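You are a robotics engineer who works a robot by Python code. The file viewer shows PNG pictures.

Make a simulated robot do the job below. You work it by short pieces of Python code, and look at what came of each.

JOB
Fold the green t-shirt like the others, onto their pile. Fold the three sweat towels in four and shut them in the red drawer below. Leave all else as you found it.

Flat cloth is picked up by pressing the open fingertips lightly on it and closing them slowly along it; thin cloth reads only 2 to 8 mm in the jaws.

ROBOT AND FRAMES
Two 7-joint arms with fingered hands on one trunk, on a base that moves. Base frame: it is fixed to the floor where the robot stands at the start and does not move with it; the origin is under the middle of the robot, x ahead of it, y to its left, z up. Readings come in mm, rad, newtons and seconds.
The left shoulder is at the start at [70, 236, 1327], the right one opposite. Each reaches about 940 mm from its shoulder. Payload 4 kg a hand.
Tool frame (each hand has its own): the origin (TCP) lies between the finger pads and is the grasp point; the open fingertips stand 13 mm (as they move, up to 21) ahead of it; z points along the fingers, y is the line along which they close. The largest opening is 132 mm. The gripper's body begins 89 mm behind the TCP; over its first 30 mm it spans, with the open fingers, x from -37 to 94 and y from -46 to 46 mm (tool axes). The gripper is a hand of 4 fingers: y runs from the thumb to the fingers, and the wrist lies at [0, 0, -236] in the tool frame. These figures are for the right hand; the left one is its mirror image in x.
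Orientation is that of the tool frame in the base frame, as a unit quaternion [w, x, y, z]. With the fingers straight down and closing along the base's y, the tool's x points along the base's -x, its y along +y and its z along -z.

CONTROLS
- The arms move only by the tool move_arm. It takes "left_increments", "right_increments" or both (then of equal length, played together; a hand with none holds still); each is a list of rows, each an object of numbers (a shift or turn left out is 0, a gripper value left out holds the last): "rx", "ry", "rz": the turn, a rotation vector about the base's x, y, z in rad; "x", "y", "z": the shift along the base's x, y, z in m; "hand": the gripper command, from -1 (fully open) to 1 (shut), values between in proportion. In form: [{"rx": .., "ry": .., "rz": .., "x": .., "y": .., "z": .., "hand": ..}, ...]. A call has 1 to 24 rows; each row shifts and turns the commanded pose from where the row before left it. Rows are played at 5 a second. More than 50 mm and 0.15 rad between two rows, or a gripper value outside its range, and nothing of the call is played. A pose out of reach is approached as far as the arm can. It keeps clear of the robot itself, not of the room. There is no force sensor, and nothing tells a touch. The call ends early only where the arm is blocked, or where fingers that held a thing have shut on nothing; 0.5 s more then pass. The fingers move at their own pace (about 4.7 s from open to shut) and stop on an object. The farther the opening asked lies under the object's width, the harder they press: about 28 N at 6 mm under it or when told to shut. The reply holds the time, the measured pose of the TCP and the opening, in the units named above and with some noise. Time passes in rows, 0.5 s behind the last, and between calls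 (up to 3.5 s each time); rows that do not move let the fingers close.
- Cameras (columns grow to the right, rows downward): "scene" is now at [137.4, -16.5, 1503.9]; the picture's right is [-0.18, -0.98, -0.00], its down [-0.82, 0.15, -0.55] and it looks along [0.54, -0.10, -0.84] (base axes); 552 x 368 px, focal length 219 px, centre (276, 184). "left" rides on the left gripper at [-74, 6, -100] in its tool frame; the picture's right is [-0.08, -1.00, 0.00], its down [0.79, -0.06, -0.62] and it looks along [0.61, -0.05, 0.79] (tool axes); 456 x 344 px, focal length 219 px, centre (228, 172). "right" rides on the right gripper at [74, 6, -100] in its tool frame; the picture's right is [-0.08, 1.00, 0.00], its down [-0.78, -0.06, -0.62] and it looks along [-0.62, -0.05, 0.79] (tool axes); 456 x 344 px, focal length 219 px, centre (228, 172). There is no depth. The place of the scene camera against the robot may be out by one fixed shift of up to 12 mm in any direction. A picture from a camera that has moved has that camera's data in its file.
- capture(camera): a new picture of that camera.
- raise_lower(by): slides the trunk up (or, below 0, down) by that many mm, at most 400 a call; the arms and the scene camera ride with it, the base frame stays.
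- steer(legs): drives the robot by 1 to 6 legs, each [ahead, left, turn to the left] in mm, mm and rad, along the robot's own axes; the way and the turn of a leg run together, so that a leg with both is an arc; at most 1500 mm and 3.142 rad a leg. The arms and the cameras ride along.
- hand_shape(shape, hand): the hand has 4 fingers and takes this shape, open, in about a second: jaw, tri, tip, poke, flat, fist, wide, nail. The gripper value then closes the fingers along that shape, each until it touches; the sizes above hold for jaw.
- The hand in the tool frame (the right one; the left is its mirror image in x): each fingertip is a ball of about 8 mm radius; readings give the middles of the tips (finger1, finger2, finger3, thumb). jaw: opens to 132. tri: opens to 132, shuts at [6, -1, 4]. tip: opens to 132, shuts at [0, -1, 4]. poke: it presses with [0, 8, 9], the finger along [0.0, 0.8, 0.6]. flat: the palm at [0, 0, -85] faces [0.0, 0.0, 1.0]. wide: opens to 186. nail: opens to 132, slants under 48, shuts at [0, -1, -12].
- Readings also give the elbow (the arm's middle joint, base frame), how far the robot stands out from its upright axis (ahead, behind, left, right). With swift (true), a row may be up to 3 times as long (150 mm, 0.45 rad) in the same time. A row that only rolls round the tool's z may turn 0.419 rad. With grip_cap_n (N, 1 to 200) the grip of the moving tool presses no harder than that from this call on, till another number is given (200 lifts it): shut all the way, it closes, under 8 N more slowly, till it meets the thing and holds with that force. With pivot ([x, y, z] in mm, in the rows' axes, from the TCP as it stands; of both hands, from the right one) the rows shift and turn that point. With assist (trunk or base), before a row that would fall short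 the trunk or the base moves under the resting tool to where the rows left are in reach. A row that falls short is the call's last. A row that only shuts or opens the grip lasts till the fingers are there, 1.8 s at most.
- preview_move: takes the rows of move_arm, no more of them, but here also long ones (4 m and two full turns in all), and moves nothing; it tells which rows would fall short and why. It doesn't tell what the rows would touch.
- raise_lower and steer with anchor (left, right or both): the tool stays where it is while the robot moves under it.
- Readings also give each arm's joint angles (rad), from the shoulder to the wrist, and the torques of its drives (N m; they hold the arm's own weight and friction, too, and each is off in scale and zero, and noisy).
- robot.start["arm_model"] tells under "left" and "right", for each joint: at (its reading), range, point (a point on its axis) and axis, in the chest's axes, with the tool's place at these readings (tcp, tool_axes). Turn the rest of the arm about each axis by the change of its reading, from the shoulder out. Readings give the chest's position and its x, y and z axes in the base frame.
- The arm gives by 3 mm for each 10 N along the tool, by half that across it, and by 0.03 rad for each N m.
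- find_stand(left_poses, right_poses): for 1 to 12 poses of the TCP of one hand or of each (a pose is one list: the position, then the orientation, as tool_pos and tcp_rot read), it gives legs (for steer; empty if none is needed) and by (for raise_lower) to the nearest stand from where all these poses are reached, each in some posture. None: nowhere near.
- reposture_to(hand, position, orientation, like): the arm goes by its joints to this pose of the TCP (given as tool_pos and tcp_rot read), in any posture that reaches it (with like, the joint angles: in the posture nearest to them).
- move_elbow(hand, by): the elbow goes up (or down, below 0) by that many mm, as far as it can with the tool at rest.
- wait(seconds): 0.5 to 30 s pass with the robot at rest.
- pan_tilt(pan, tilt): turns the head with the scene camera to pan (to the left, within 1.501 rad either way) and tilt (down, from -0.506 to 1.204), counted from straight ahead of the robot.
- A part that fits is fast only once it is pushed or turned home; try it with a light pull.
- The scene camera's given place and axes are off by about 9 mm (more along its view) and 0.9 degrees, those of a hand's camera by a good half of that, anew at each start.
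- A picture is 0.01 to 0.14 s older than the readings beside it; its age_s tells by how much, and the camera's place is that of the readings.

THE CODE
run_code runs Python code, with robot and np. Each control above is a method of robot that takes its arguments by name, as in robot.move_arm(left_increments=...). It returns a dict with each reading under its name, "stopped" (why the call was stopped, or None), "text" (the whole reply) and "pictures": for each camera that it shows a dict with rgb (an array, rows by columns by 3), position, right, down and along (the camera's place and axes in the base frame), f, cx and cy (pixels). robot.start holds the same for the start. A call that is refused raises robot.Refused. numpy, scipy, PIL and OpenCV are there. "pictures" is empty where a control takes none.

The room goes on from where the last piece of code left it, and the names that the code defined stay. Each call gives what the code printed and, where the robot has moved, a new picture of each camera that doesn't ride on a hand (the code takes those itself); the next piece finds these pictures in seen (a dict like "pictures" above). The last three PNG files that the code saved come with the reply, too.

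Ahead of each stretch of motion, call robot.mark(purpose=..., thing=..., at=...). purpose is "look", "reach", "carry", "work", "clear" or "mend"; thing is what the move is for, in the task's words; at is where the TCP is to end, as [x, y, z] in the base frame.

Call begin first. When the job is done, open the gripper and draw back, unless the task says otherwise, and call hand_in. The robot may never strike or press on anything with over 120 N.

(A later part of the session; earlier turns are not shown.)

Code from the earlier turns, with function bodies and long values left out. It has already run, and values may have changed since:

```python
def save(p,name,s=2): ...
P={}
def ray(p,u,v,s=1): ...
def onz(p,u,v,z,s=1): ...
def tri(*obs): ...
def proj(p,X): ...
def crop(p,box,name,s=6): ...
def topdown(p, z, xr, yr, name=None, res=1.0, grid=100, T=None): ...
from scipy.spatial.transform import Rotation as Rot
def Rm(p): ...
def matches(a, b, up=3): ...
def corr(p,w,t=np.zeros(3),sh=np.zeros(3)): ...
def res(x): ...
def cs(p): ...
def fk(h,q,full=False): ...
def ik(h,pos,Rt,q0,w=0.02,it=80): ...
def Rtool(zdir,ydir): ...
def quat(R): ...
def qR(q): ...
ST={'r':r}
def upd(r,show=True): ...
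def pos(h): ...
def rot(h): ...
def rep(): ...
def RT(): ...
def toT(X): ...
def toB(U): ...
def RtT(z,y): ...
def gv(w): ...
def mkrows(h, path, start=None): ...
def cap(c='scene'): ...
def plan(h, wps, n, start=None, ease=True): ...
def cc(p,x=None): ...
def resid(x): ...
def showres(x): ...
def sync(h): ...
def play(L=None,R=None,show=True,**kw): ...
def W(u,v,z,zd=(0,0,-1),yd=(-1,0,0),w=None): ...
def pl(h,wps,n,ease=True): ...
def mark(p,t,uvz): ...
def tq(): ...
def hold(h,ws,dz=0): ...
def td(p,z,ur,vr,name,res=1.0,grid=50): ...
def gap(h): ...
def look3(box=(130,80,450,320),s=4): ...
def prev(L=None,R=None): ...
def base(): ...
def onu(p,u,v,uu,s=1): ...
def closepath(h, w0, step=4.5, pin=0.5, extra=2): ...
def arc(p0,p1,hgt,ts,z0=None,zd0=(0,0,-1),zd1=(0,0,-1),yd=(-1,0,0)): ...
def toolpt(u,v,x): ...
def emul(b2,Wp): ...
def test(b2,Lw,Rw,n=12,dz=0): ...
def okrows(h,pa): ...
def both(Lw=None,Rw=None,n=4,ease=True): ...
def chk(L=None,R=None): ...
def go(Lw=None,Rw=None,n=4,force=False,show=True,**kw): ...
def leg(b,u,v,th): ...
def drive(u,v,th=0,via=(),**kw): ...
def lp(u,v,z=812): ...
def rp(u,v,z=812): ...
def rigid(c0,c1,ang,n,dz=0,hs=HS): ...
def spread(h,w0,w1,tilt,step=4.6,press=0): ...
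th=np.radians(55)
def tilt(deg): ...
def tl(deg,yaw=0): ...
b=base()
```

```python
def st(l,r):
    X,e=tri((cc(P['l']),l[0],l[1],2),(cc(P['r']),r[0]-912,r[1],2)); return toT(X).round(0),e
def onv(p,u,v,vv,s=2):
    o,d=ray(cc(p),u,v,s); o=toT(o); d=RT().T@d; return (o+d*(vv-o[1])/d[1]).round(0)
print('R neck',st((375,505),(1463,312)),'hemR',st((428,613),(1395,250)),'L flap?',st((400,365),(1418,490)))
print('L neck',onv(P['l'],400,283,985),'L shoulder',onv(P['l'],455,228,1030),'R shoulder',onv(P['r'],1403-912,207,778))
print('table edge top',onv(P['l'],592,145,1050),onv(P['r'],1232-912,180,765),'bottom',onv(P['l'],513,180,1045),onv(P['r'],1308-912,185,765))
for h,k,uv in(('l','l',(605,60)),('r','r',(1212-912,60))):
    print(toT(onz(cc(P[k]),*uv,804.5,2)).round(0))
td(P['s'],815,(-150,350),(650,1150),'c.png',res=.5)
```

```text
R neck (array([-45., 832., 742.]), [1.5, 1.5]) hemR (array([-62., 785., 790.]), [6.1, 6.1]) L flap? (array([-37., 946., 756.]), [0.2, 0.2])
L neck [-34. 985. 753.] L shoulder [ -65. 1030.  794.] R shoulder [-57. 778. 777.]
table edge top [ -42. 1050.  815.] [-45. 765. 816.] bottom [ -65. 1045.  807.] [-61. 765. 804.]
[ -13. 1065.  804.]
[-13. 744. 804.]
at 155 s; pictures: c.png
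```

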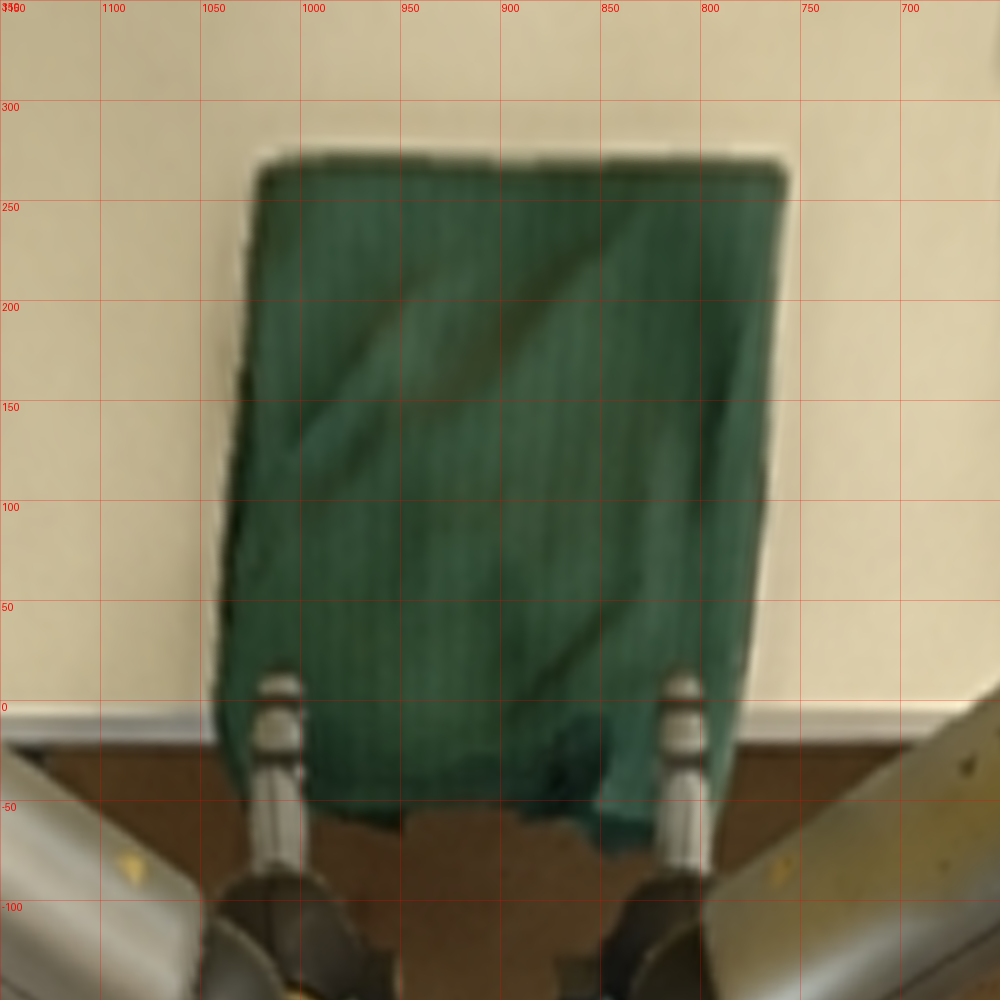

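```python
def byfinger(u,v,z,deg,w):
    t=tl(deg); R=Rtool(t['zd'],t['yd']); p=np.array([u,v,z])-R@np.array([0,w/2+8,5]); return W(*p,w=w,**t)
def seq(v): return [byfinger(-85,v,724,78,100),byfinger(-45,v,724,82,100),byfinger(-17,v,732,82,100),byfinger(-16,v,765,82,90)]
for w in seq(999): print(toT(w[0]).round(0),'thumb',toT(w[0]+w[1]@np.array([0,-(w[2]/2+9),4])).round(0))
go(seq(1000),seq(818),12)
look3((150,140,400,330),4)
```

```text
[-78. 999. 782.] thumb [-62. 999. 839.]
[-42. 999. 782.] thumb [-30. 999. 840.]
[-14. 999. 790.] thumb [ -2. 999. 848.]
[-14. 999. 818.] thumb [ -2. 999. 871.]
STOPPED stopped in row 10 (left hand): the arm was blocked (arm near the other arm); the commanded pose is now the measured one
t 157.8 stop stopped in row 10 (left hand): the arm was blocked (arm near the other arm); the commanded pose is now the measured one base [135.7, 555.5, -0.111] chest z 1325.5
  left uvz [ -38.4 1000.4  783.3] w 95.5 z [ 0.99 -0.01 -0.14] y [-0.14  0.   -0.99] q [ 1.01 -0.03 -2.57  1.32 -1.08 -1.8   0.52]
  right uvz [-38.8 818.3 782.8] w 94.9 z [ 0.99 -0.   -0.14] y [-0.14 -0.   -0.99] q [ 1.02 -0.05 -2.57  1.32 -0.96 -1.79  0.39]
at 158 s; pictures: scene, a.png, b.png
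```

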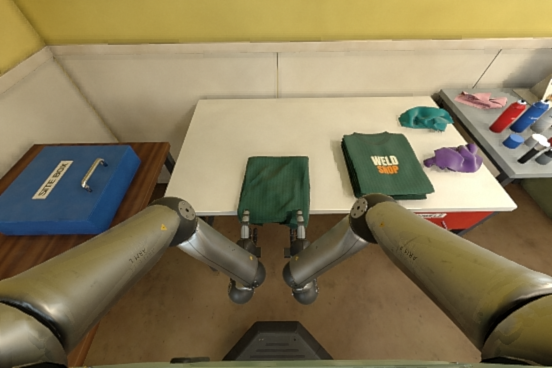

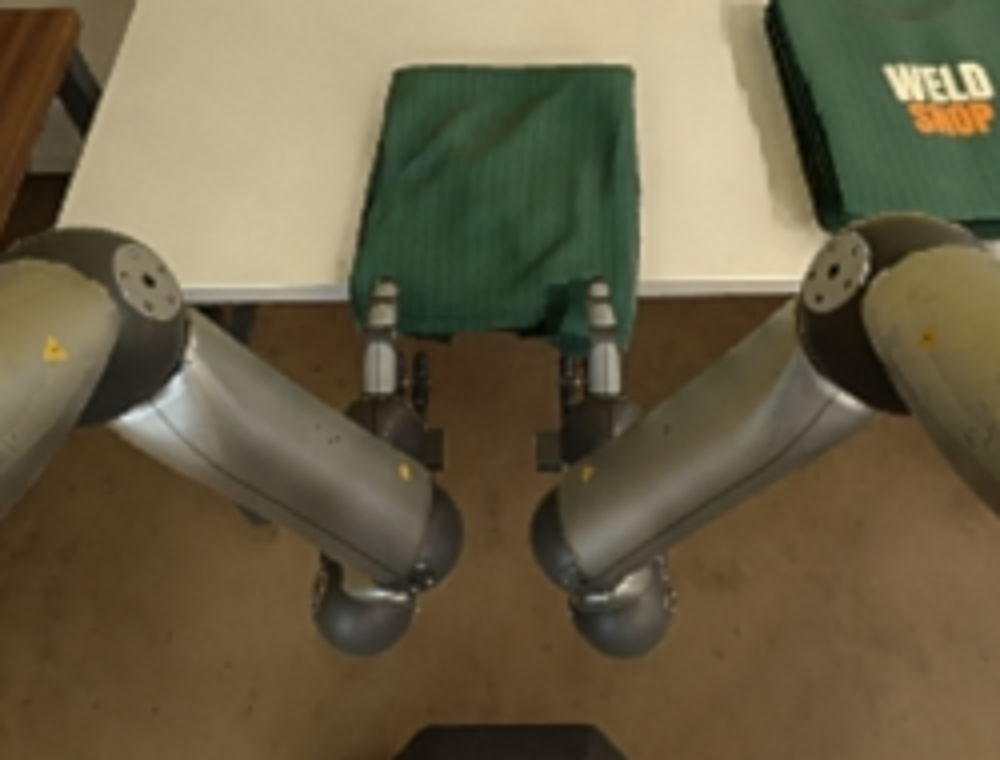

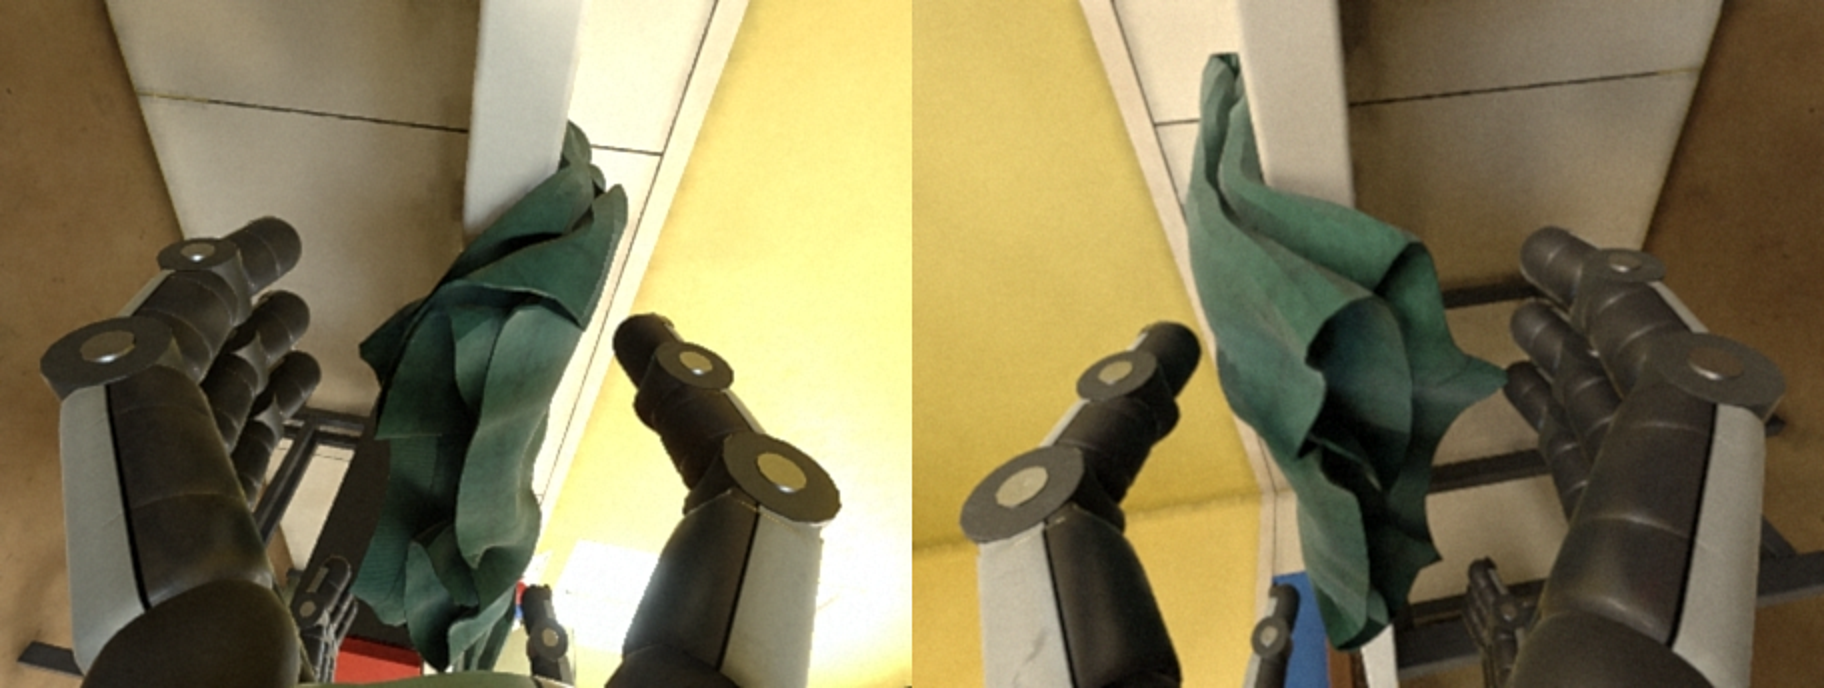

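```python
def byfinger(u,v,z,deg,w,yaw=0):
    t=tl(deg,yaw); R=Rtool(t['zd'],t['yd']); p=np.array([u,v,z])-R@np.array([0,w/2+8,5]); return W(*p,w=w,**t)
def seq(v,y): return [byfinger(-32,v,726,82,100,y*.7),byfinger(-20,v,736,82,96,y),byfinger(-20,v,770,80,80,y)]
go(seq(1001,-15),seq(817,15),8)
look3((150,140,400,330),4)
```

```text
['left hand would fall short: row 3, 4, 5, 6 (row 3: joint 3, 5 at its end (1 is at the shoulder); short by 4.0 mm and 0.052 rad; another posture of the arm reaches the last pose; with assist the robot looks for a place from which the rows are in reach)', 'right hand would fall short: row 3, 4, 5, 6 (row 3: joint 3, 5 at its end (1 is at the shoulder); short by 3.0 mm and 0.07 rad; another posture of the arm reaches the last pose; with assist the robot looks for a place from which the rows are in reach)']
at 159 s; pictures: scene, a.png, b.png
```

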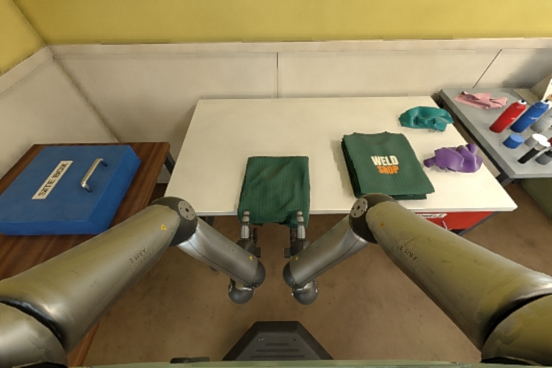

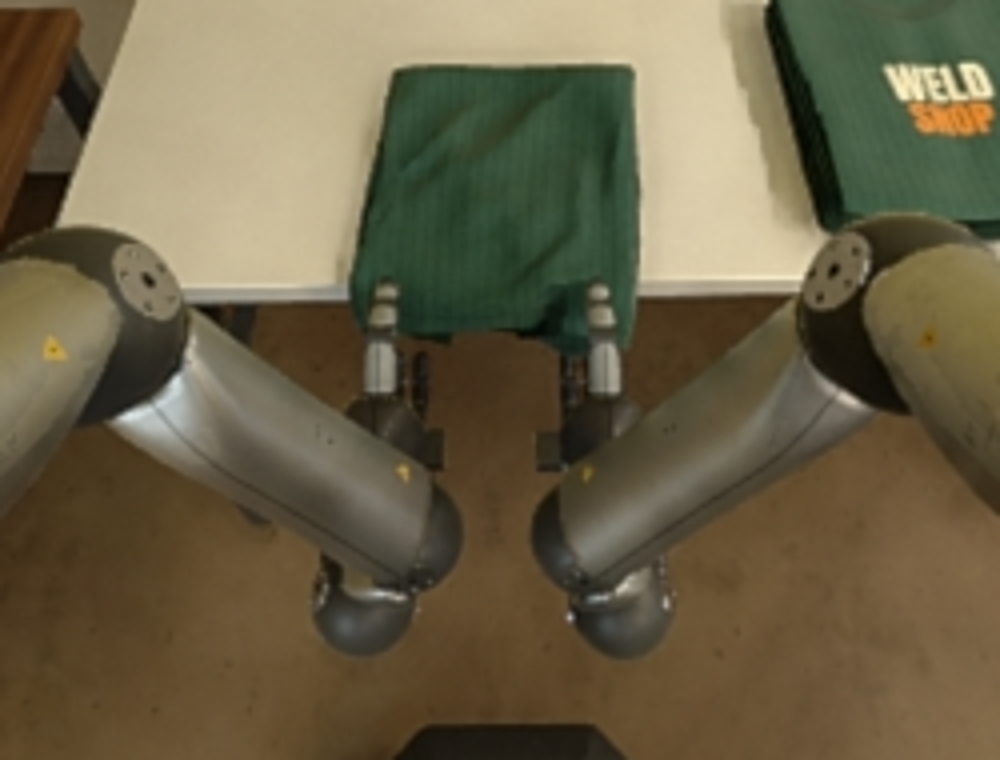

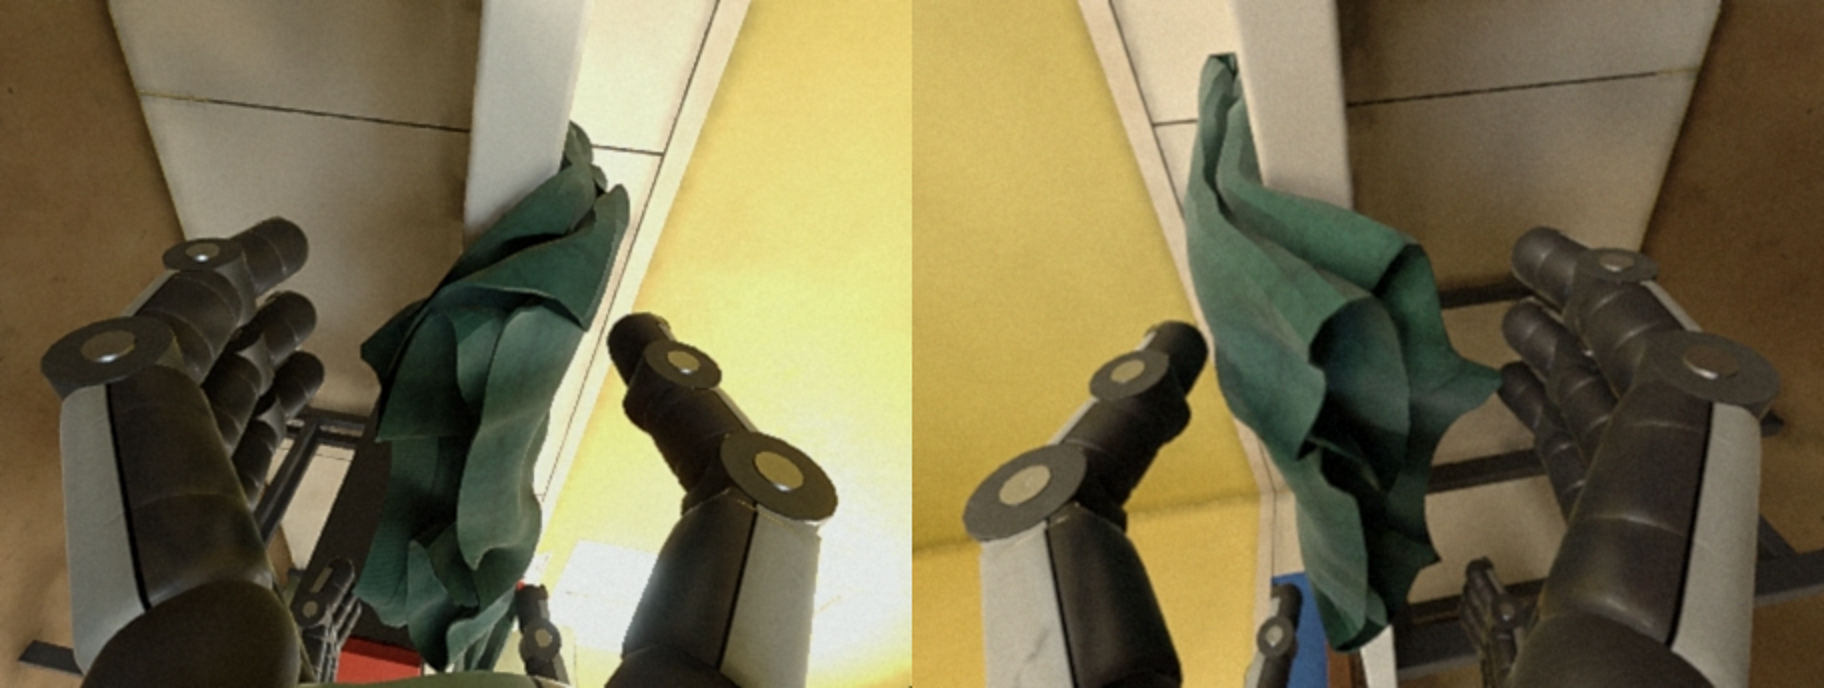

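```python
def chest():
    r=ST['r']; return np.array(r['chest position']),np.array(r['chest axes']).T
def swivel(h,sgn,steps=14):
    q=np.array(ST['r'][h+'_joint angles']); p0,R0=fk(h,q); prevn=None; c,C=chest()
    for k in range(steps*5):
        p,R,pts,ax=fk(h,q,True)
        if k%5==0: print(q.round(2),'elbow',toT(c+C@pts[3]).round(0),'j5',toT(c+C@pts[4]).round(0))
        J=np.vstack([np.cross(ax,p-pts).T/300,ax.T]); n=np.linalg.svd(J)[2][-1]
        n=n*(np.sign(n[2])*sgn if prevn is None else np.sign(n@prevn)); prevn=n
        e=np.r_[(p0-p)/300,Rot.from_matrix(R0@R.T).as_rotvec()]
        q=q+0.06*n+np.linalg.pinv(J)@e
print(toT(ST['r']['left_elbow'])); swivel('left',1)
```

```text
[-212.586 1110.184 1120.1  ]
[ 1.01 -0.03 -2.57  1.32 -1.08 -1.8   0.52] elbow [-213. 1111. 1120.] j5 [-248.  965.  881.]
[ 0.96 -0.03 -2.51  1.25 -1.3  -1.83  0.69] elbow [-223. 1110. 1107.] j5 [-247.  954.  873.]
[ 0.91 -0.03 -2.44  1.17 -1.51 -1.89  0.86] elbow [-235. 1109. 1093.] j5 [-244.  946.  863.]
[ 0.84 -0.01 -2.34  1.08 -1.7  -1.98  0.99] elbow [-249. 1112. 1078.] j5 [-239.  942.  853.]
[ 0.76  0.02 -2.18  1.   -1.85 -2.14  1.05] elbow [-265. 1121. 1062.] j5 [-228.  945.  845.]
[ 0.69  0.06 -1.99  0.94 -1.95 -2.33  1.04] elbow [-282. 1131. 1048.] j5 [-218.  953.  839.]
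[ 0.61  0.08 -1.79  0.88 -2.03 -2.51  1.01] elbow [-298. 1138. 1036.] j5 [-209.  963.  834.]
[ 0.54  0.09 -1.59  0.83 -2.1  -2.7   0.96] elbow [-315. 1140. 1025.] j5 [-202.  975.  827.]
[ 0.46  0.09 -1.39  0.78 -2.17 -2.88  0.9 ] elbow [-332. 1138. 1016.] j5 [-198.  987.  820.]
[ 0.4   0.06 -1.2   0.72 -2.24 -3.07  0.84] elbow [-346. 1132. 1010.] j5 [-197.  998.  811.]
[ 0.35  0.03 -1.    0.65 -2.32 -3.25  0.76] elbow [-356. 1122. 1005.] j5 [-199. 1008.  801.]
[ 0.32 -0.02 -0.82  0.56 -2.39 -3.43  0.68] elbow [-362. 1110. 1004.] j5 [-203. 1016.  791.]
[ 0.32 -0.07 -0.64  0.44 -2.47 -3.6   0.6 ] elbow [-361. 1096. 1006.] j5 [-209. 1022.  780.]
[ 0.35 -0.12 -0.5   0.28 -2.53 -3.78  0.54] elbow [-350. 1082. 1012.] j5 [-218. 1026.  770.]
at 159 s; pictures: none, as the robot has not moved
```

```python
def seq(v,y=0): return [byfinger(-20,v,731,74,92,y),byfinger(-17,v,765,68,72,y),byfinger(-17,v,797,62,50,y)]
for w in seq(999): print(toT(w[0]).round(0),'thumb',toT(w[0]+w[1]@np.array([0,-(w[2]/2+9),4])).round(0))
print(go(seq(1006),seq(816),12))
look3((150,140,400,330),4)
```

```text
[-10. 999. 784.] thumb [  9. 999. 836.]
[ -5. 999. 808.] thumb [ 15. 999. 848.]
[ -6. 999. 828.] thumb [ 14. 999. 857.]
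['left hand would fall short: row 3, 4, 5 (row 3: joint 3 at its end (1 is at the shoulder); short by 6.0 mm and 0.017 rad; another posture of the arm reaches the last pose; with assist the robot looks for a place from which the rows are in reach)', 'right hand would fall short: row 3, 4, 5 (row 3: joint 3, 5 at its end (1 is at the shoulder); short by 5.0 mm and 0.017 rad; another posture of the arm reaches the last pose; with assist the robot looks for a place from which the rows are in reach)']
False
at 159 s; pictures: scene, a.png, b.png
```

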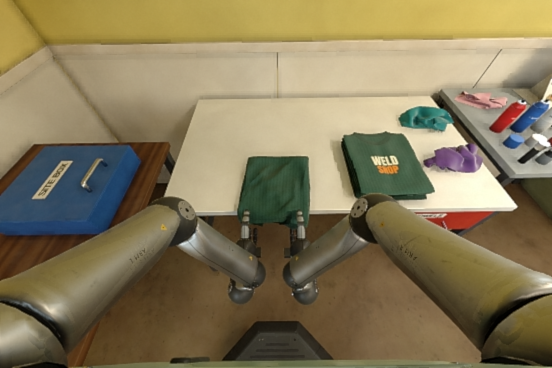

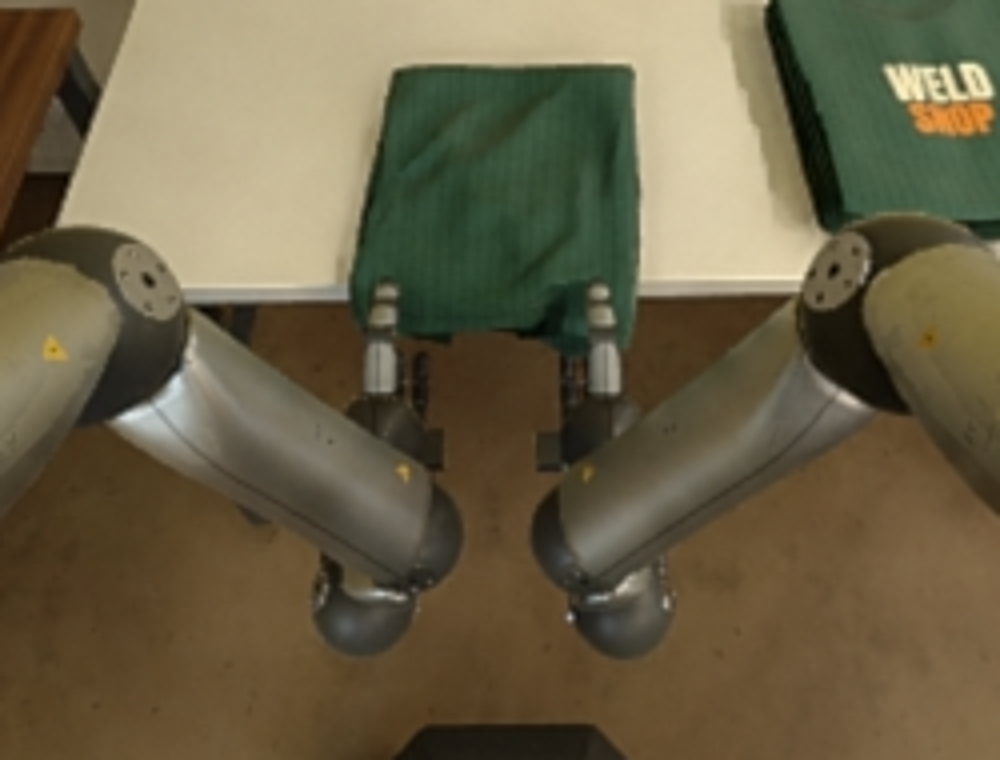

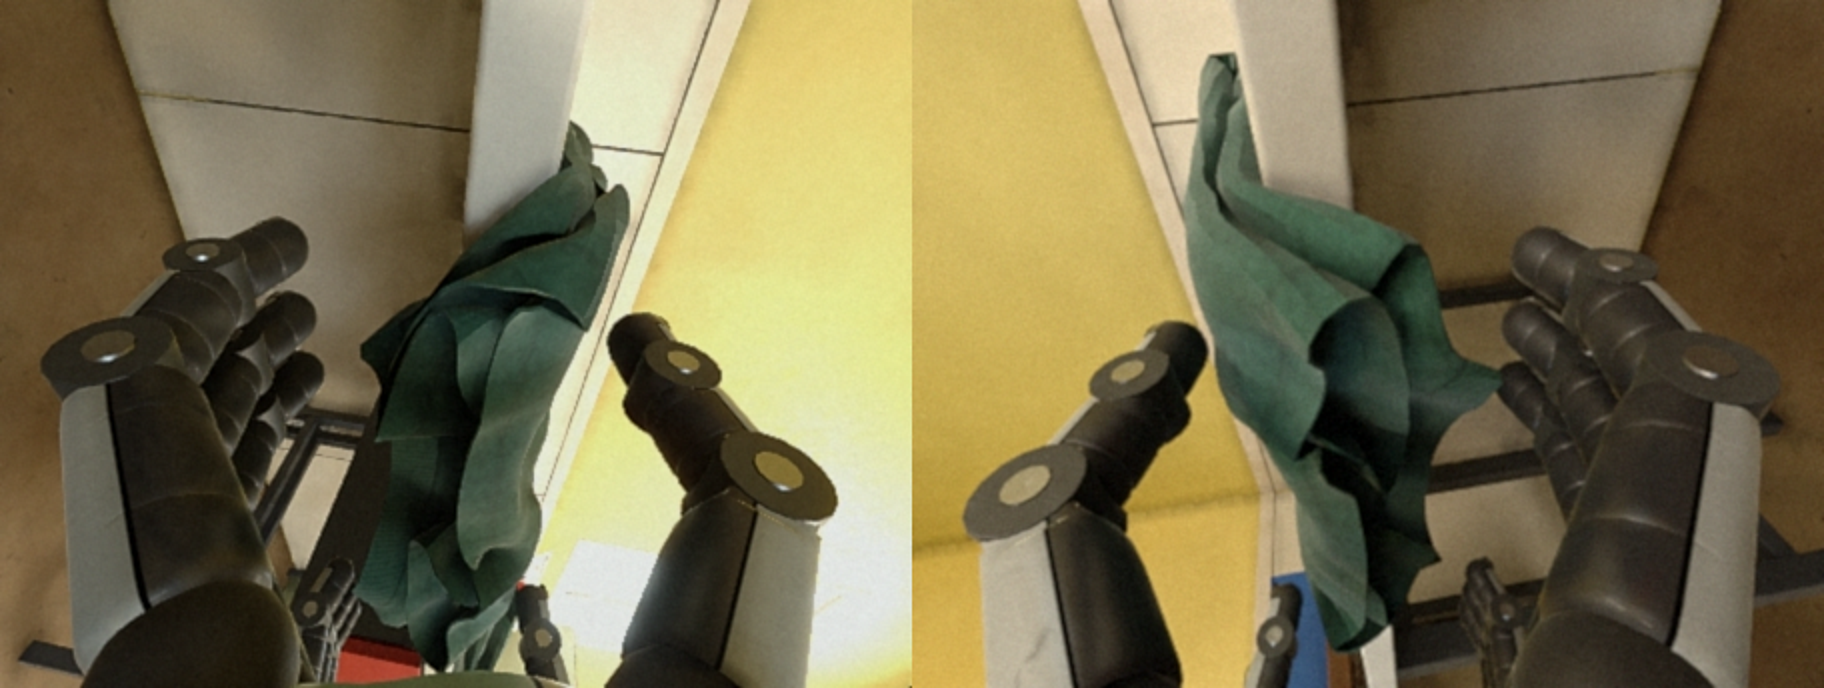

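```python
def seq(v,du=0,y=0): return [byfinger(-19+du,v,745,78,84,y),byfinger(-17+du,v,772,70,68,y),byfinger(-17+du,v,797,62,50,y)]
ok=chk(*both(seq(1005,-22),seq(816,-22),10)); print(ok)
if ok:
    b=base(); drive(b[0]+21,b[1],b[2])
    go(seq(1005),seq(816),10)
    look3((150,140,400,330),4)
```

```text
True
t 160.0 stop None base [159.9, 559.8, -0.113] chest z 1325.5
  left uvz [ -16.1 1000.   782.3] w 89.6 z [ 0.99 -0.01 -0.15] y [-0.15  0.   -0.99] q [ 1.01 -0.03 -2.57  1.32 -1.07 -1.8   0.52]
  right uvz [-17.1 818.5 781.8] w 87.9 z [ 0.99 -0.   -0.14] y [-0.14 -0.   -0.99] q [ 1.02 -0.05 -2.57  1.32 -0.95 -1.79  0.39]
  base uv [-538.631  904.702   -0.002]
t 163.1 stop None base [160.0, 559.8, -0.113] chest z 1325.5
  left uvz [  -6.5 1005.6  829.3] w 50.1 z [ 0.88 -0.   -0.47] y [-0.47  0.   -0.88] q [ 1.36  0.01 -2.54  1.74 -1.15 -1.41  0.56]
  right uvz [ -6.7 816.5 829.7] w 50.7 z [ 0.88  0.   -0.47] y [-0.47 -0.   -0.88] q [ 1.34  0.05 -2.47  1.74 -1.06 -1.44  0.39]
  err {'left': [-0.6, 0.6, 0.8], 'right': [-0.8, 0.5, 1.2]}
at 163 s; pictures: scene, a.png, b.png
```

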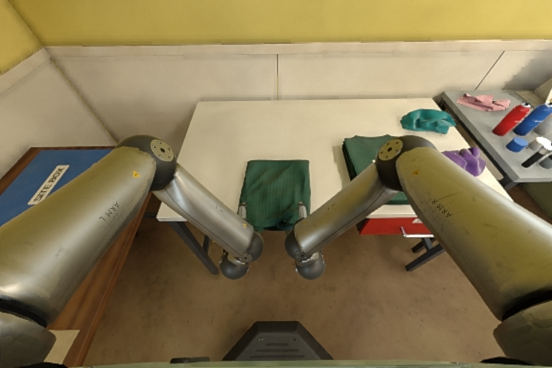

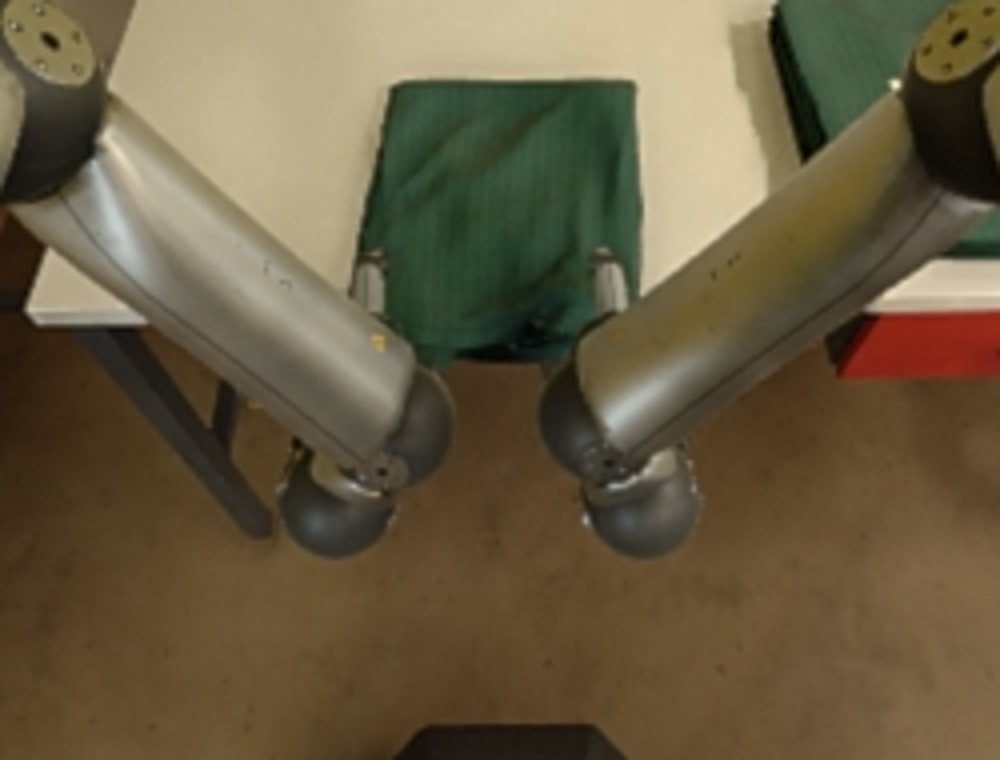

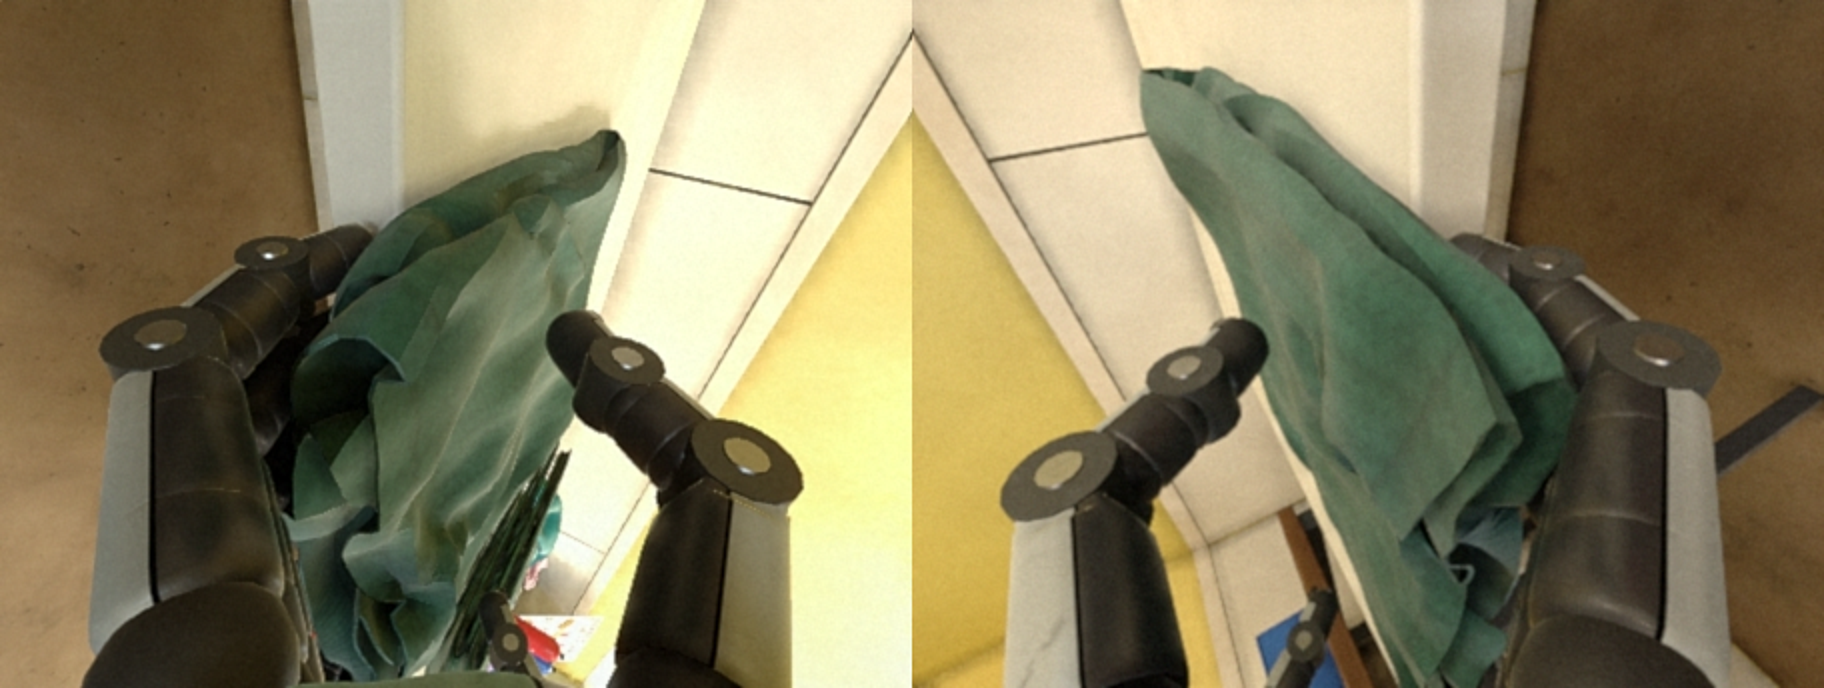

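```python
mark('reach','folded green t-shirt',[-13,1005,815])
ws=list(np.linspace(45,0,10))+[0,0]
def cl(v):
    o=[]
    for i,w in enumerate(ws):
        p,R,_=byfinger(-18,v,797+min(i+1,6)*1.2,62,max(w,9)); o.append((p,R,w))
    return o
play(cl(1005),cl(816)); print(gap('left'),gap('right')); tq()
look3((150,140,400,330),3)
```

```text
t 166.1 stop None base [160.0, 559.8, -0.113] chest z 1325.5
  left uvz [ -17.5 1005.2  818.3] w 8.4 z [ 0.88 -0.   -0.47] y [-0.47  0.   -0.88] q [ 1.32  0.03 -2.52  1.73 -1.16 -1.45  0.55]
  right uvz [-16.8 816.3 818.6] w 10.6 z [ 0.88  0.   -0.47] y [-0.47 -0.   -0.88] q [ 1.3   0.05 -2.47  1.72 -1.06 -1.47  0.39]
  err {'left': [-0.9, 0.2, 0.7], 'right': [-0.3, 0.3, 1.0]}
23.8 25.1
  tq left [15.44, 0.43, 4.0, 1.23, -0.69, -0.65, 0.08] [[-22.7, 4.7, 1.8], [0.4, 14.4, 5.2], [23.0, 7.1, 4.0], [0.1, -9.0, 1.1]]
  tq right [18.06, -1.06, 4.46, 1.29, -0.84, -0.99, 0.0] [[23.6, 7.9, 2.9], [-0.2, 11.5, 4.6], [-23.7, 8.2, 4.2], [-0.2, -13.4, 1.5]]
at 166 s; pictures: scene, a.png, b.png
```

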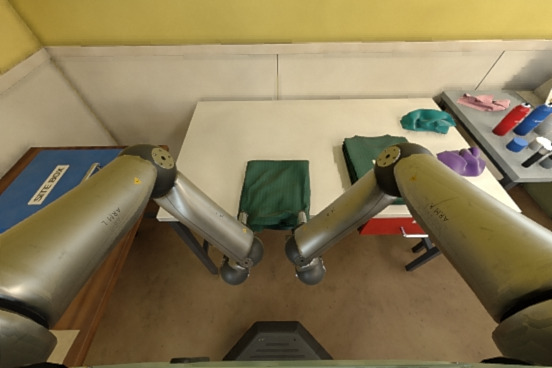

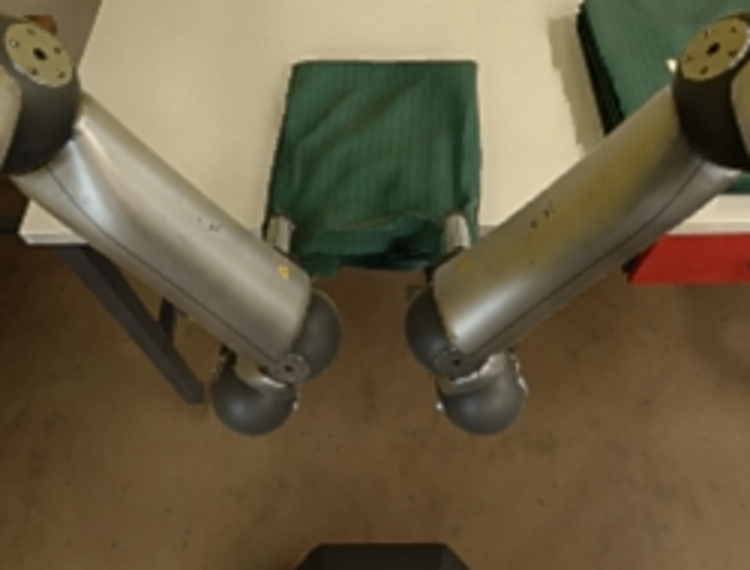

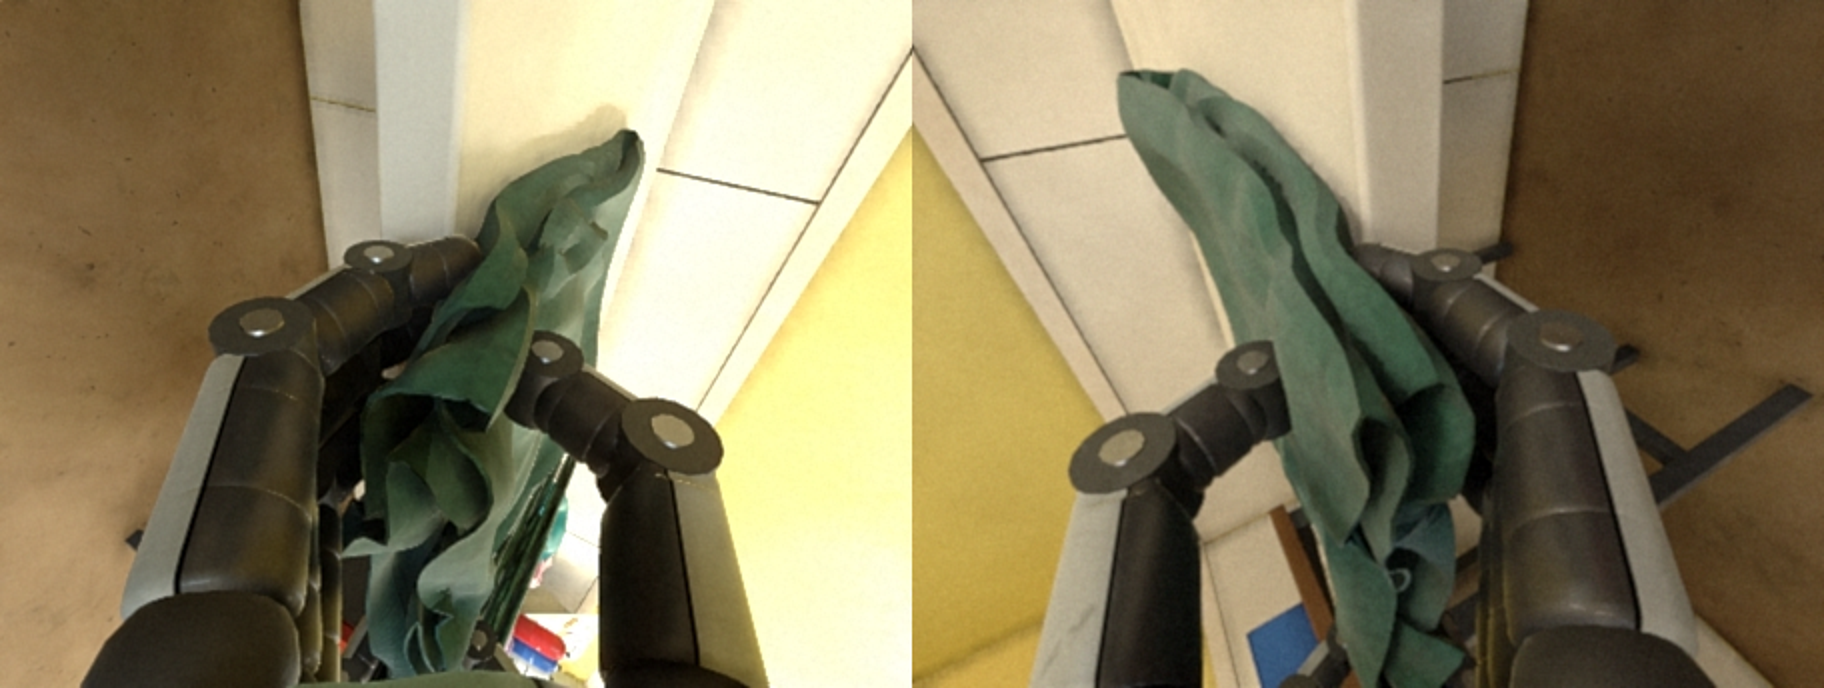

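```python
def pair(u,z,deg,vc,half=94.5,yaw=0,w=None):
    return W(u,vc+half,z,w=w,**tl(deg,-yaw)),W(u,vc-half,z,w=w,**tl(deg,yaw))
def pairs(l): 
    a=[pair(*x) for x in l]; return [x[0] for x in a],[x[1] for x in a]
b=base(); vc=910.5
for ub in(-330,-380):
  for d0 in(0,20,-15):
    du=b[0]-ub
    l=[(0,950,45,vc),(-20,1100,25,vc),(-60,1180,20,vc),(10+du,1180,d0,vc),(10+du,1125,d0,vc),(110+du,1085,0,vc),(220+du,990,0,vc),(323+du,885,0 if ub==-330 else 8,vc)]
    print(ub,d0,chk(*both(*pairs(l),24)))
```

```text
-330 0 True
['left hand would fall short: row 12, 13, 14 (row 12: joint 4, 5 at its end (1 is at the shoulder); short by 11.0 mm and 0.0 rad; another posture of the arm reaches the last pose; with assist the robot looks for a place from which the rows are in reach)', 'right hand would fall short: row 13, 14 (row 13: joint 4, 5 at its end (1 is at the shoulder); short by 39.0 mm and 0.0 rad; another posture of the arm reaches the last pose; with assist the robot looks for a place from which the rows are in reach)']
-330 20 False
-330 -15 True
-380 0 True
-380 20 True
-380 -15 True
at 166 s; pictures: scene
```

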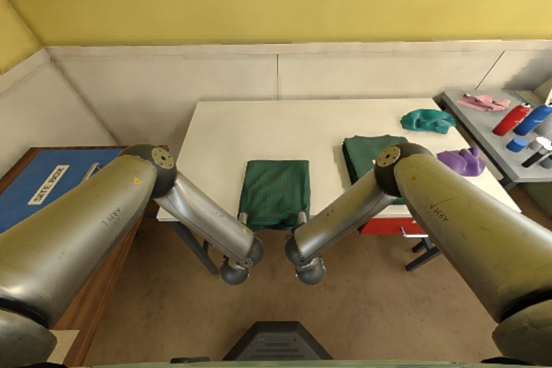

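```python
mark('carry','folded green t-shirt',[-150,1005,1175])
go(*pairs([(10,930,45,vc),(20,1080,22,vc),(-40,1165,10,vc),(-150,1175,0,vc)]),22)
print(gap('left'),gap('right')); look3((0,0,552,368),3)
```

```text
t 171.0 stop None base [160.0, 559.8, -0.113] chest z 1325.6
  left uvz [-151.5 1005.3 1176.3] w 2.5 z [ 0.  0. -1.] y [-1.  0. -0.] q [ 2.37  0.51 -1.91  2.23 -1.2   0.59  0.15]
  right uvz [-151.1  816.3 1176.6] w 9.5 z [ 0.  0. -1.] y [-1.    0.01 -0.  ] q [ 2.33  0.47 -1.85  2.21 -1.23  0.58  0.18]
  err {'left': [-1.5, 0.3, 1.3], 'right': [-1.1, 0.3, 1.6]}
23.8 22.7
at 171 s; pictures: scene, a.png, b.png
```

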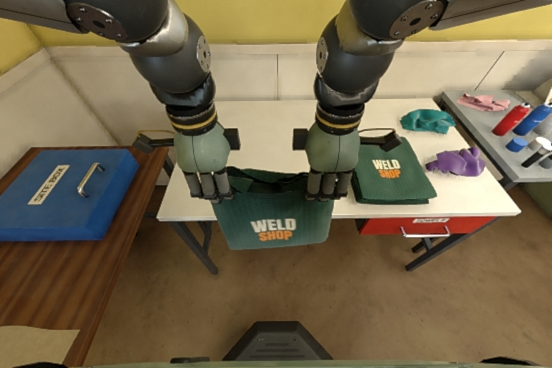

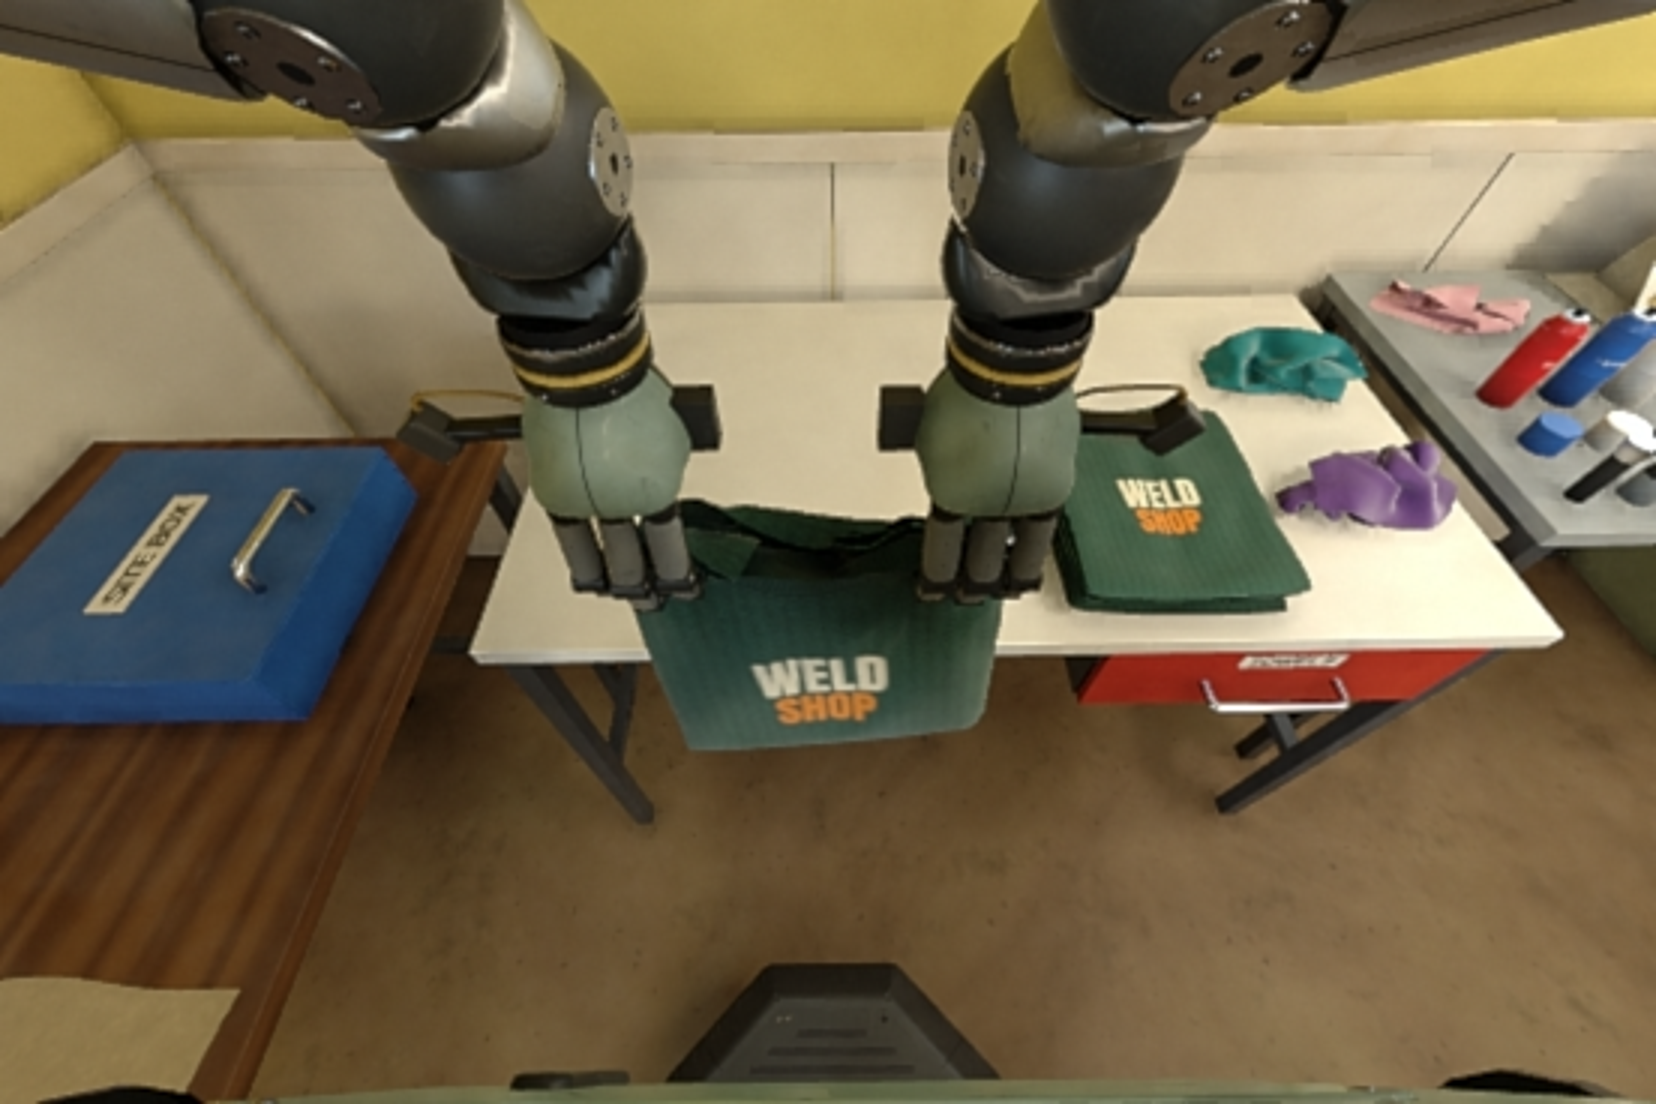

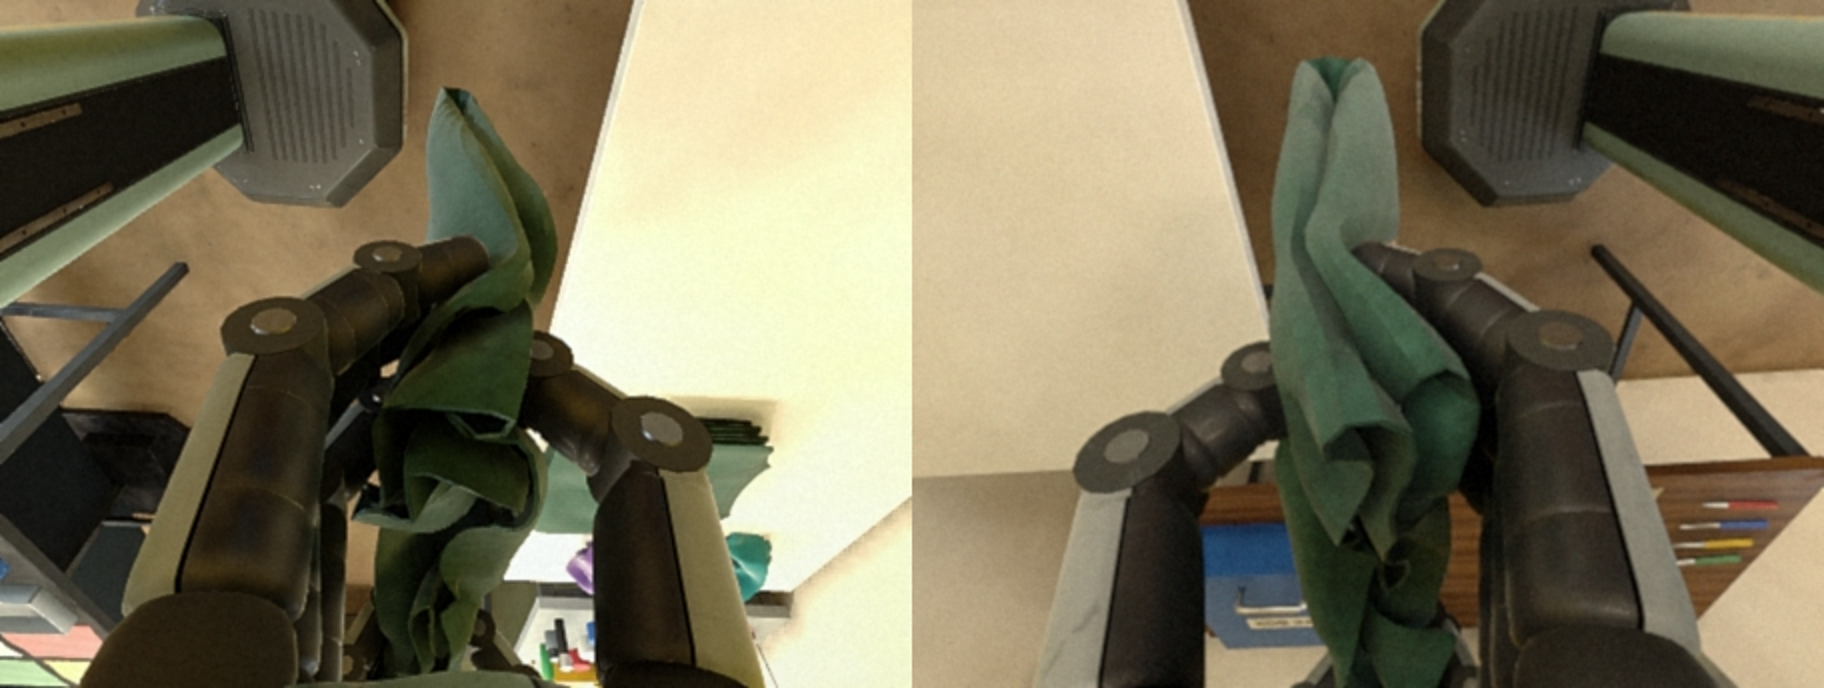

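```python
mark('carry','folded green t-shirt',[45,555,1175])
drive(-342,454,0)
look3((100,100,460,368),4)
S=cc(P['s']); td(P['s'],858,(-100,500),(200,750),'c.png',res=.5)
```

```text
t 174.6 stop None base [307.8, 88.3, -0.115] chest z 1325.6
  left uvz [  48.5  558.7 1175.7] w 2.5 z [-0.    0.01 -1.  ] y [-1. -0.  0.] q [ 2.37  0.5  -1.91  2.23 -1.2   0.59  0.14]
  right uvz [  49.4  369.9 1176.1] w 9.2 z [ 0.  0. -1.] y [-1.  0.  0.] q [ 2.33  0.47 -1.85  2.21 -1.23  0.58  0.18]
  base uv [-339.412  452.487   -0.004]
at 175 s; pictures: scene, a.png, b.png, c.png
```

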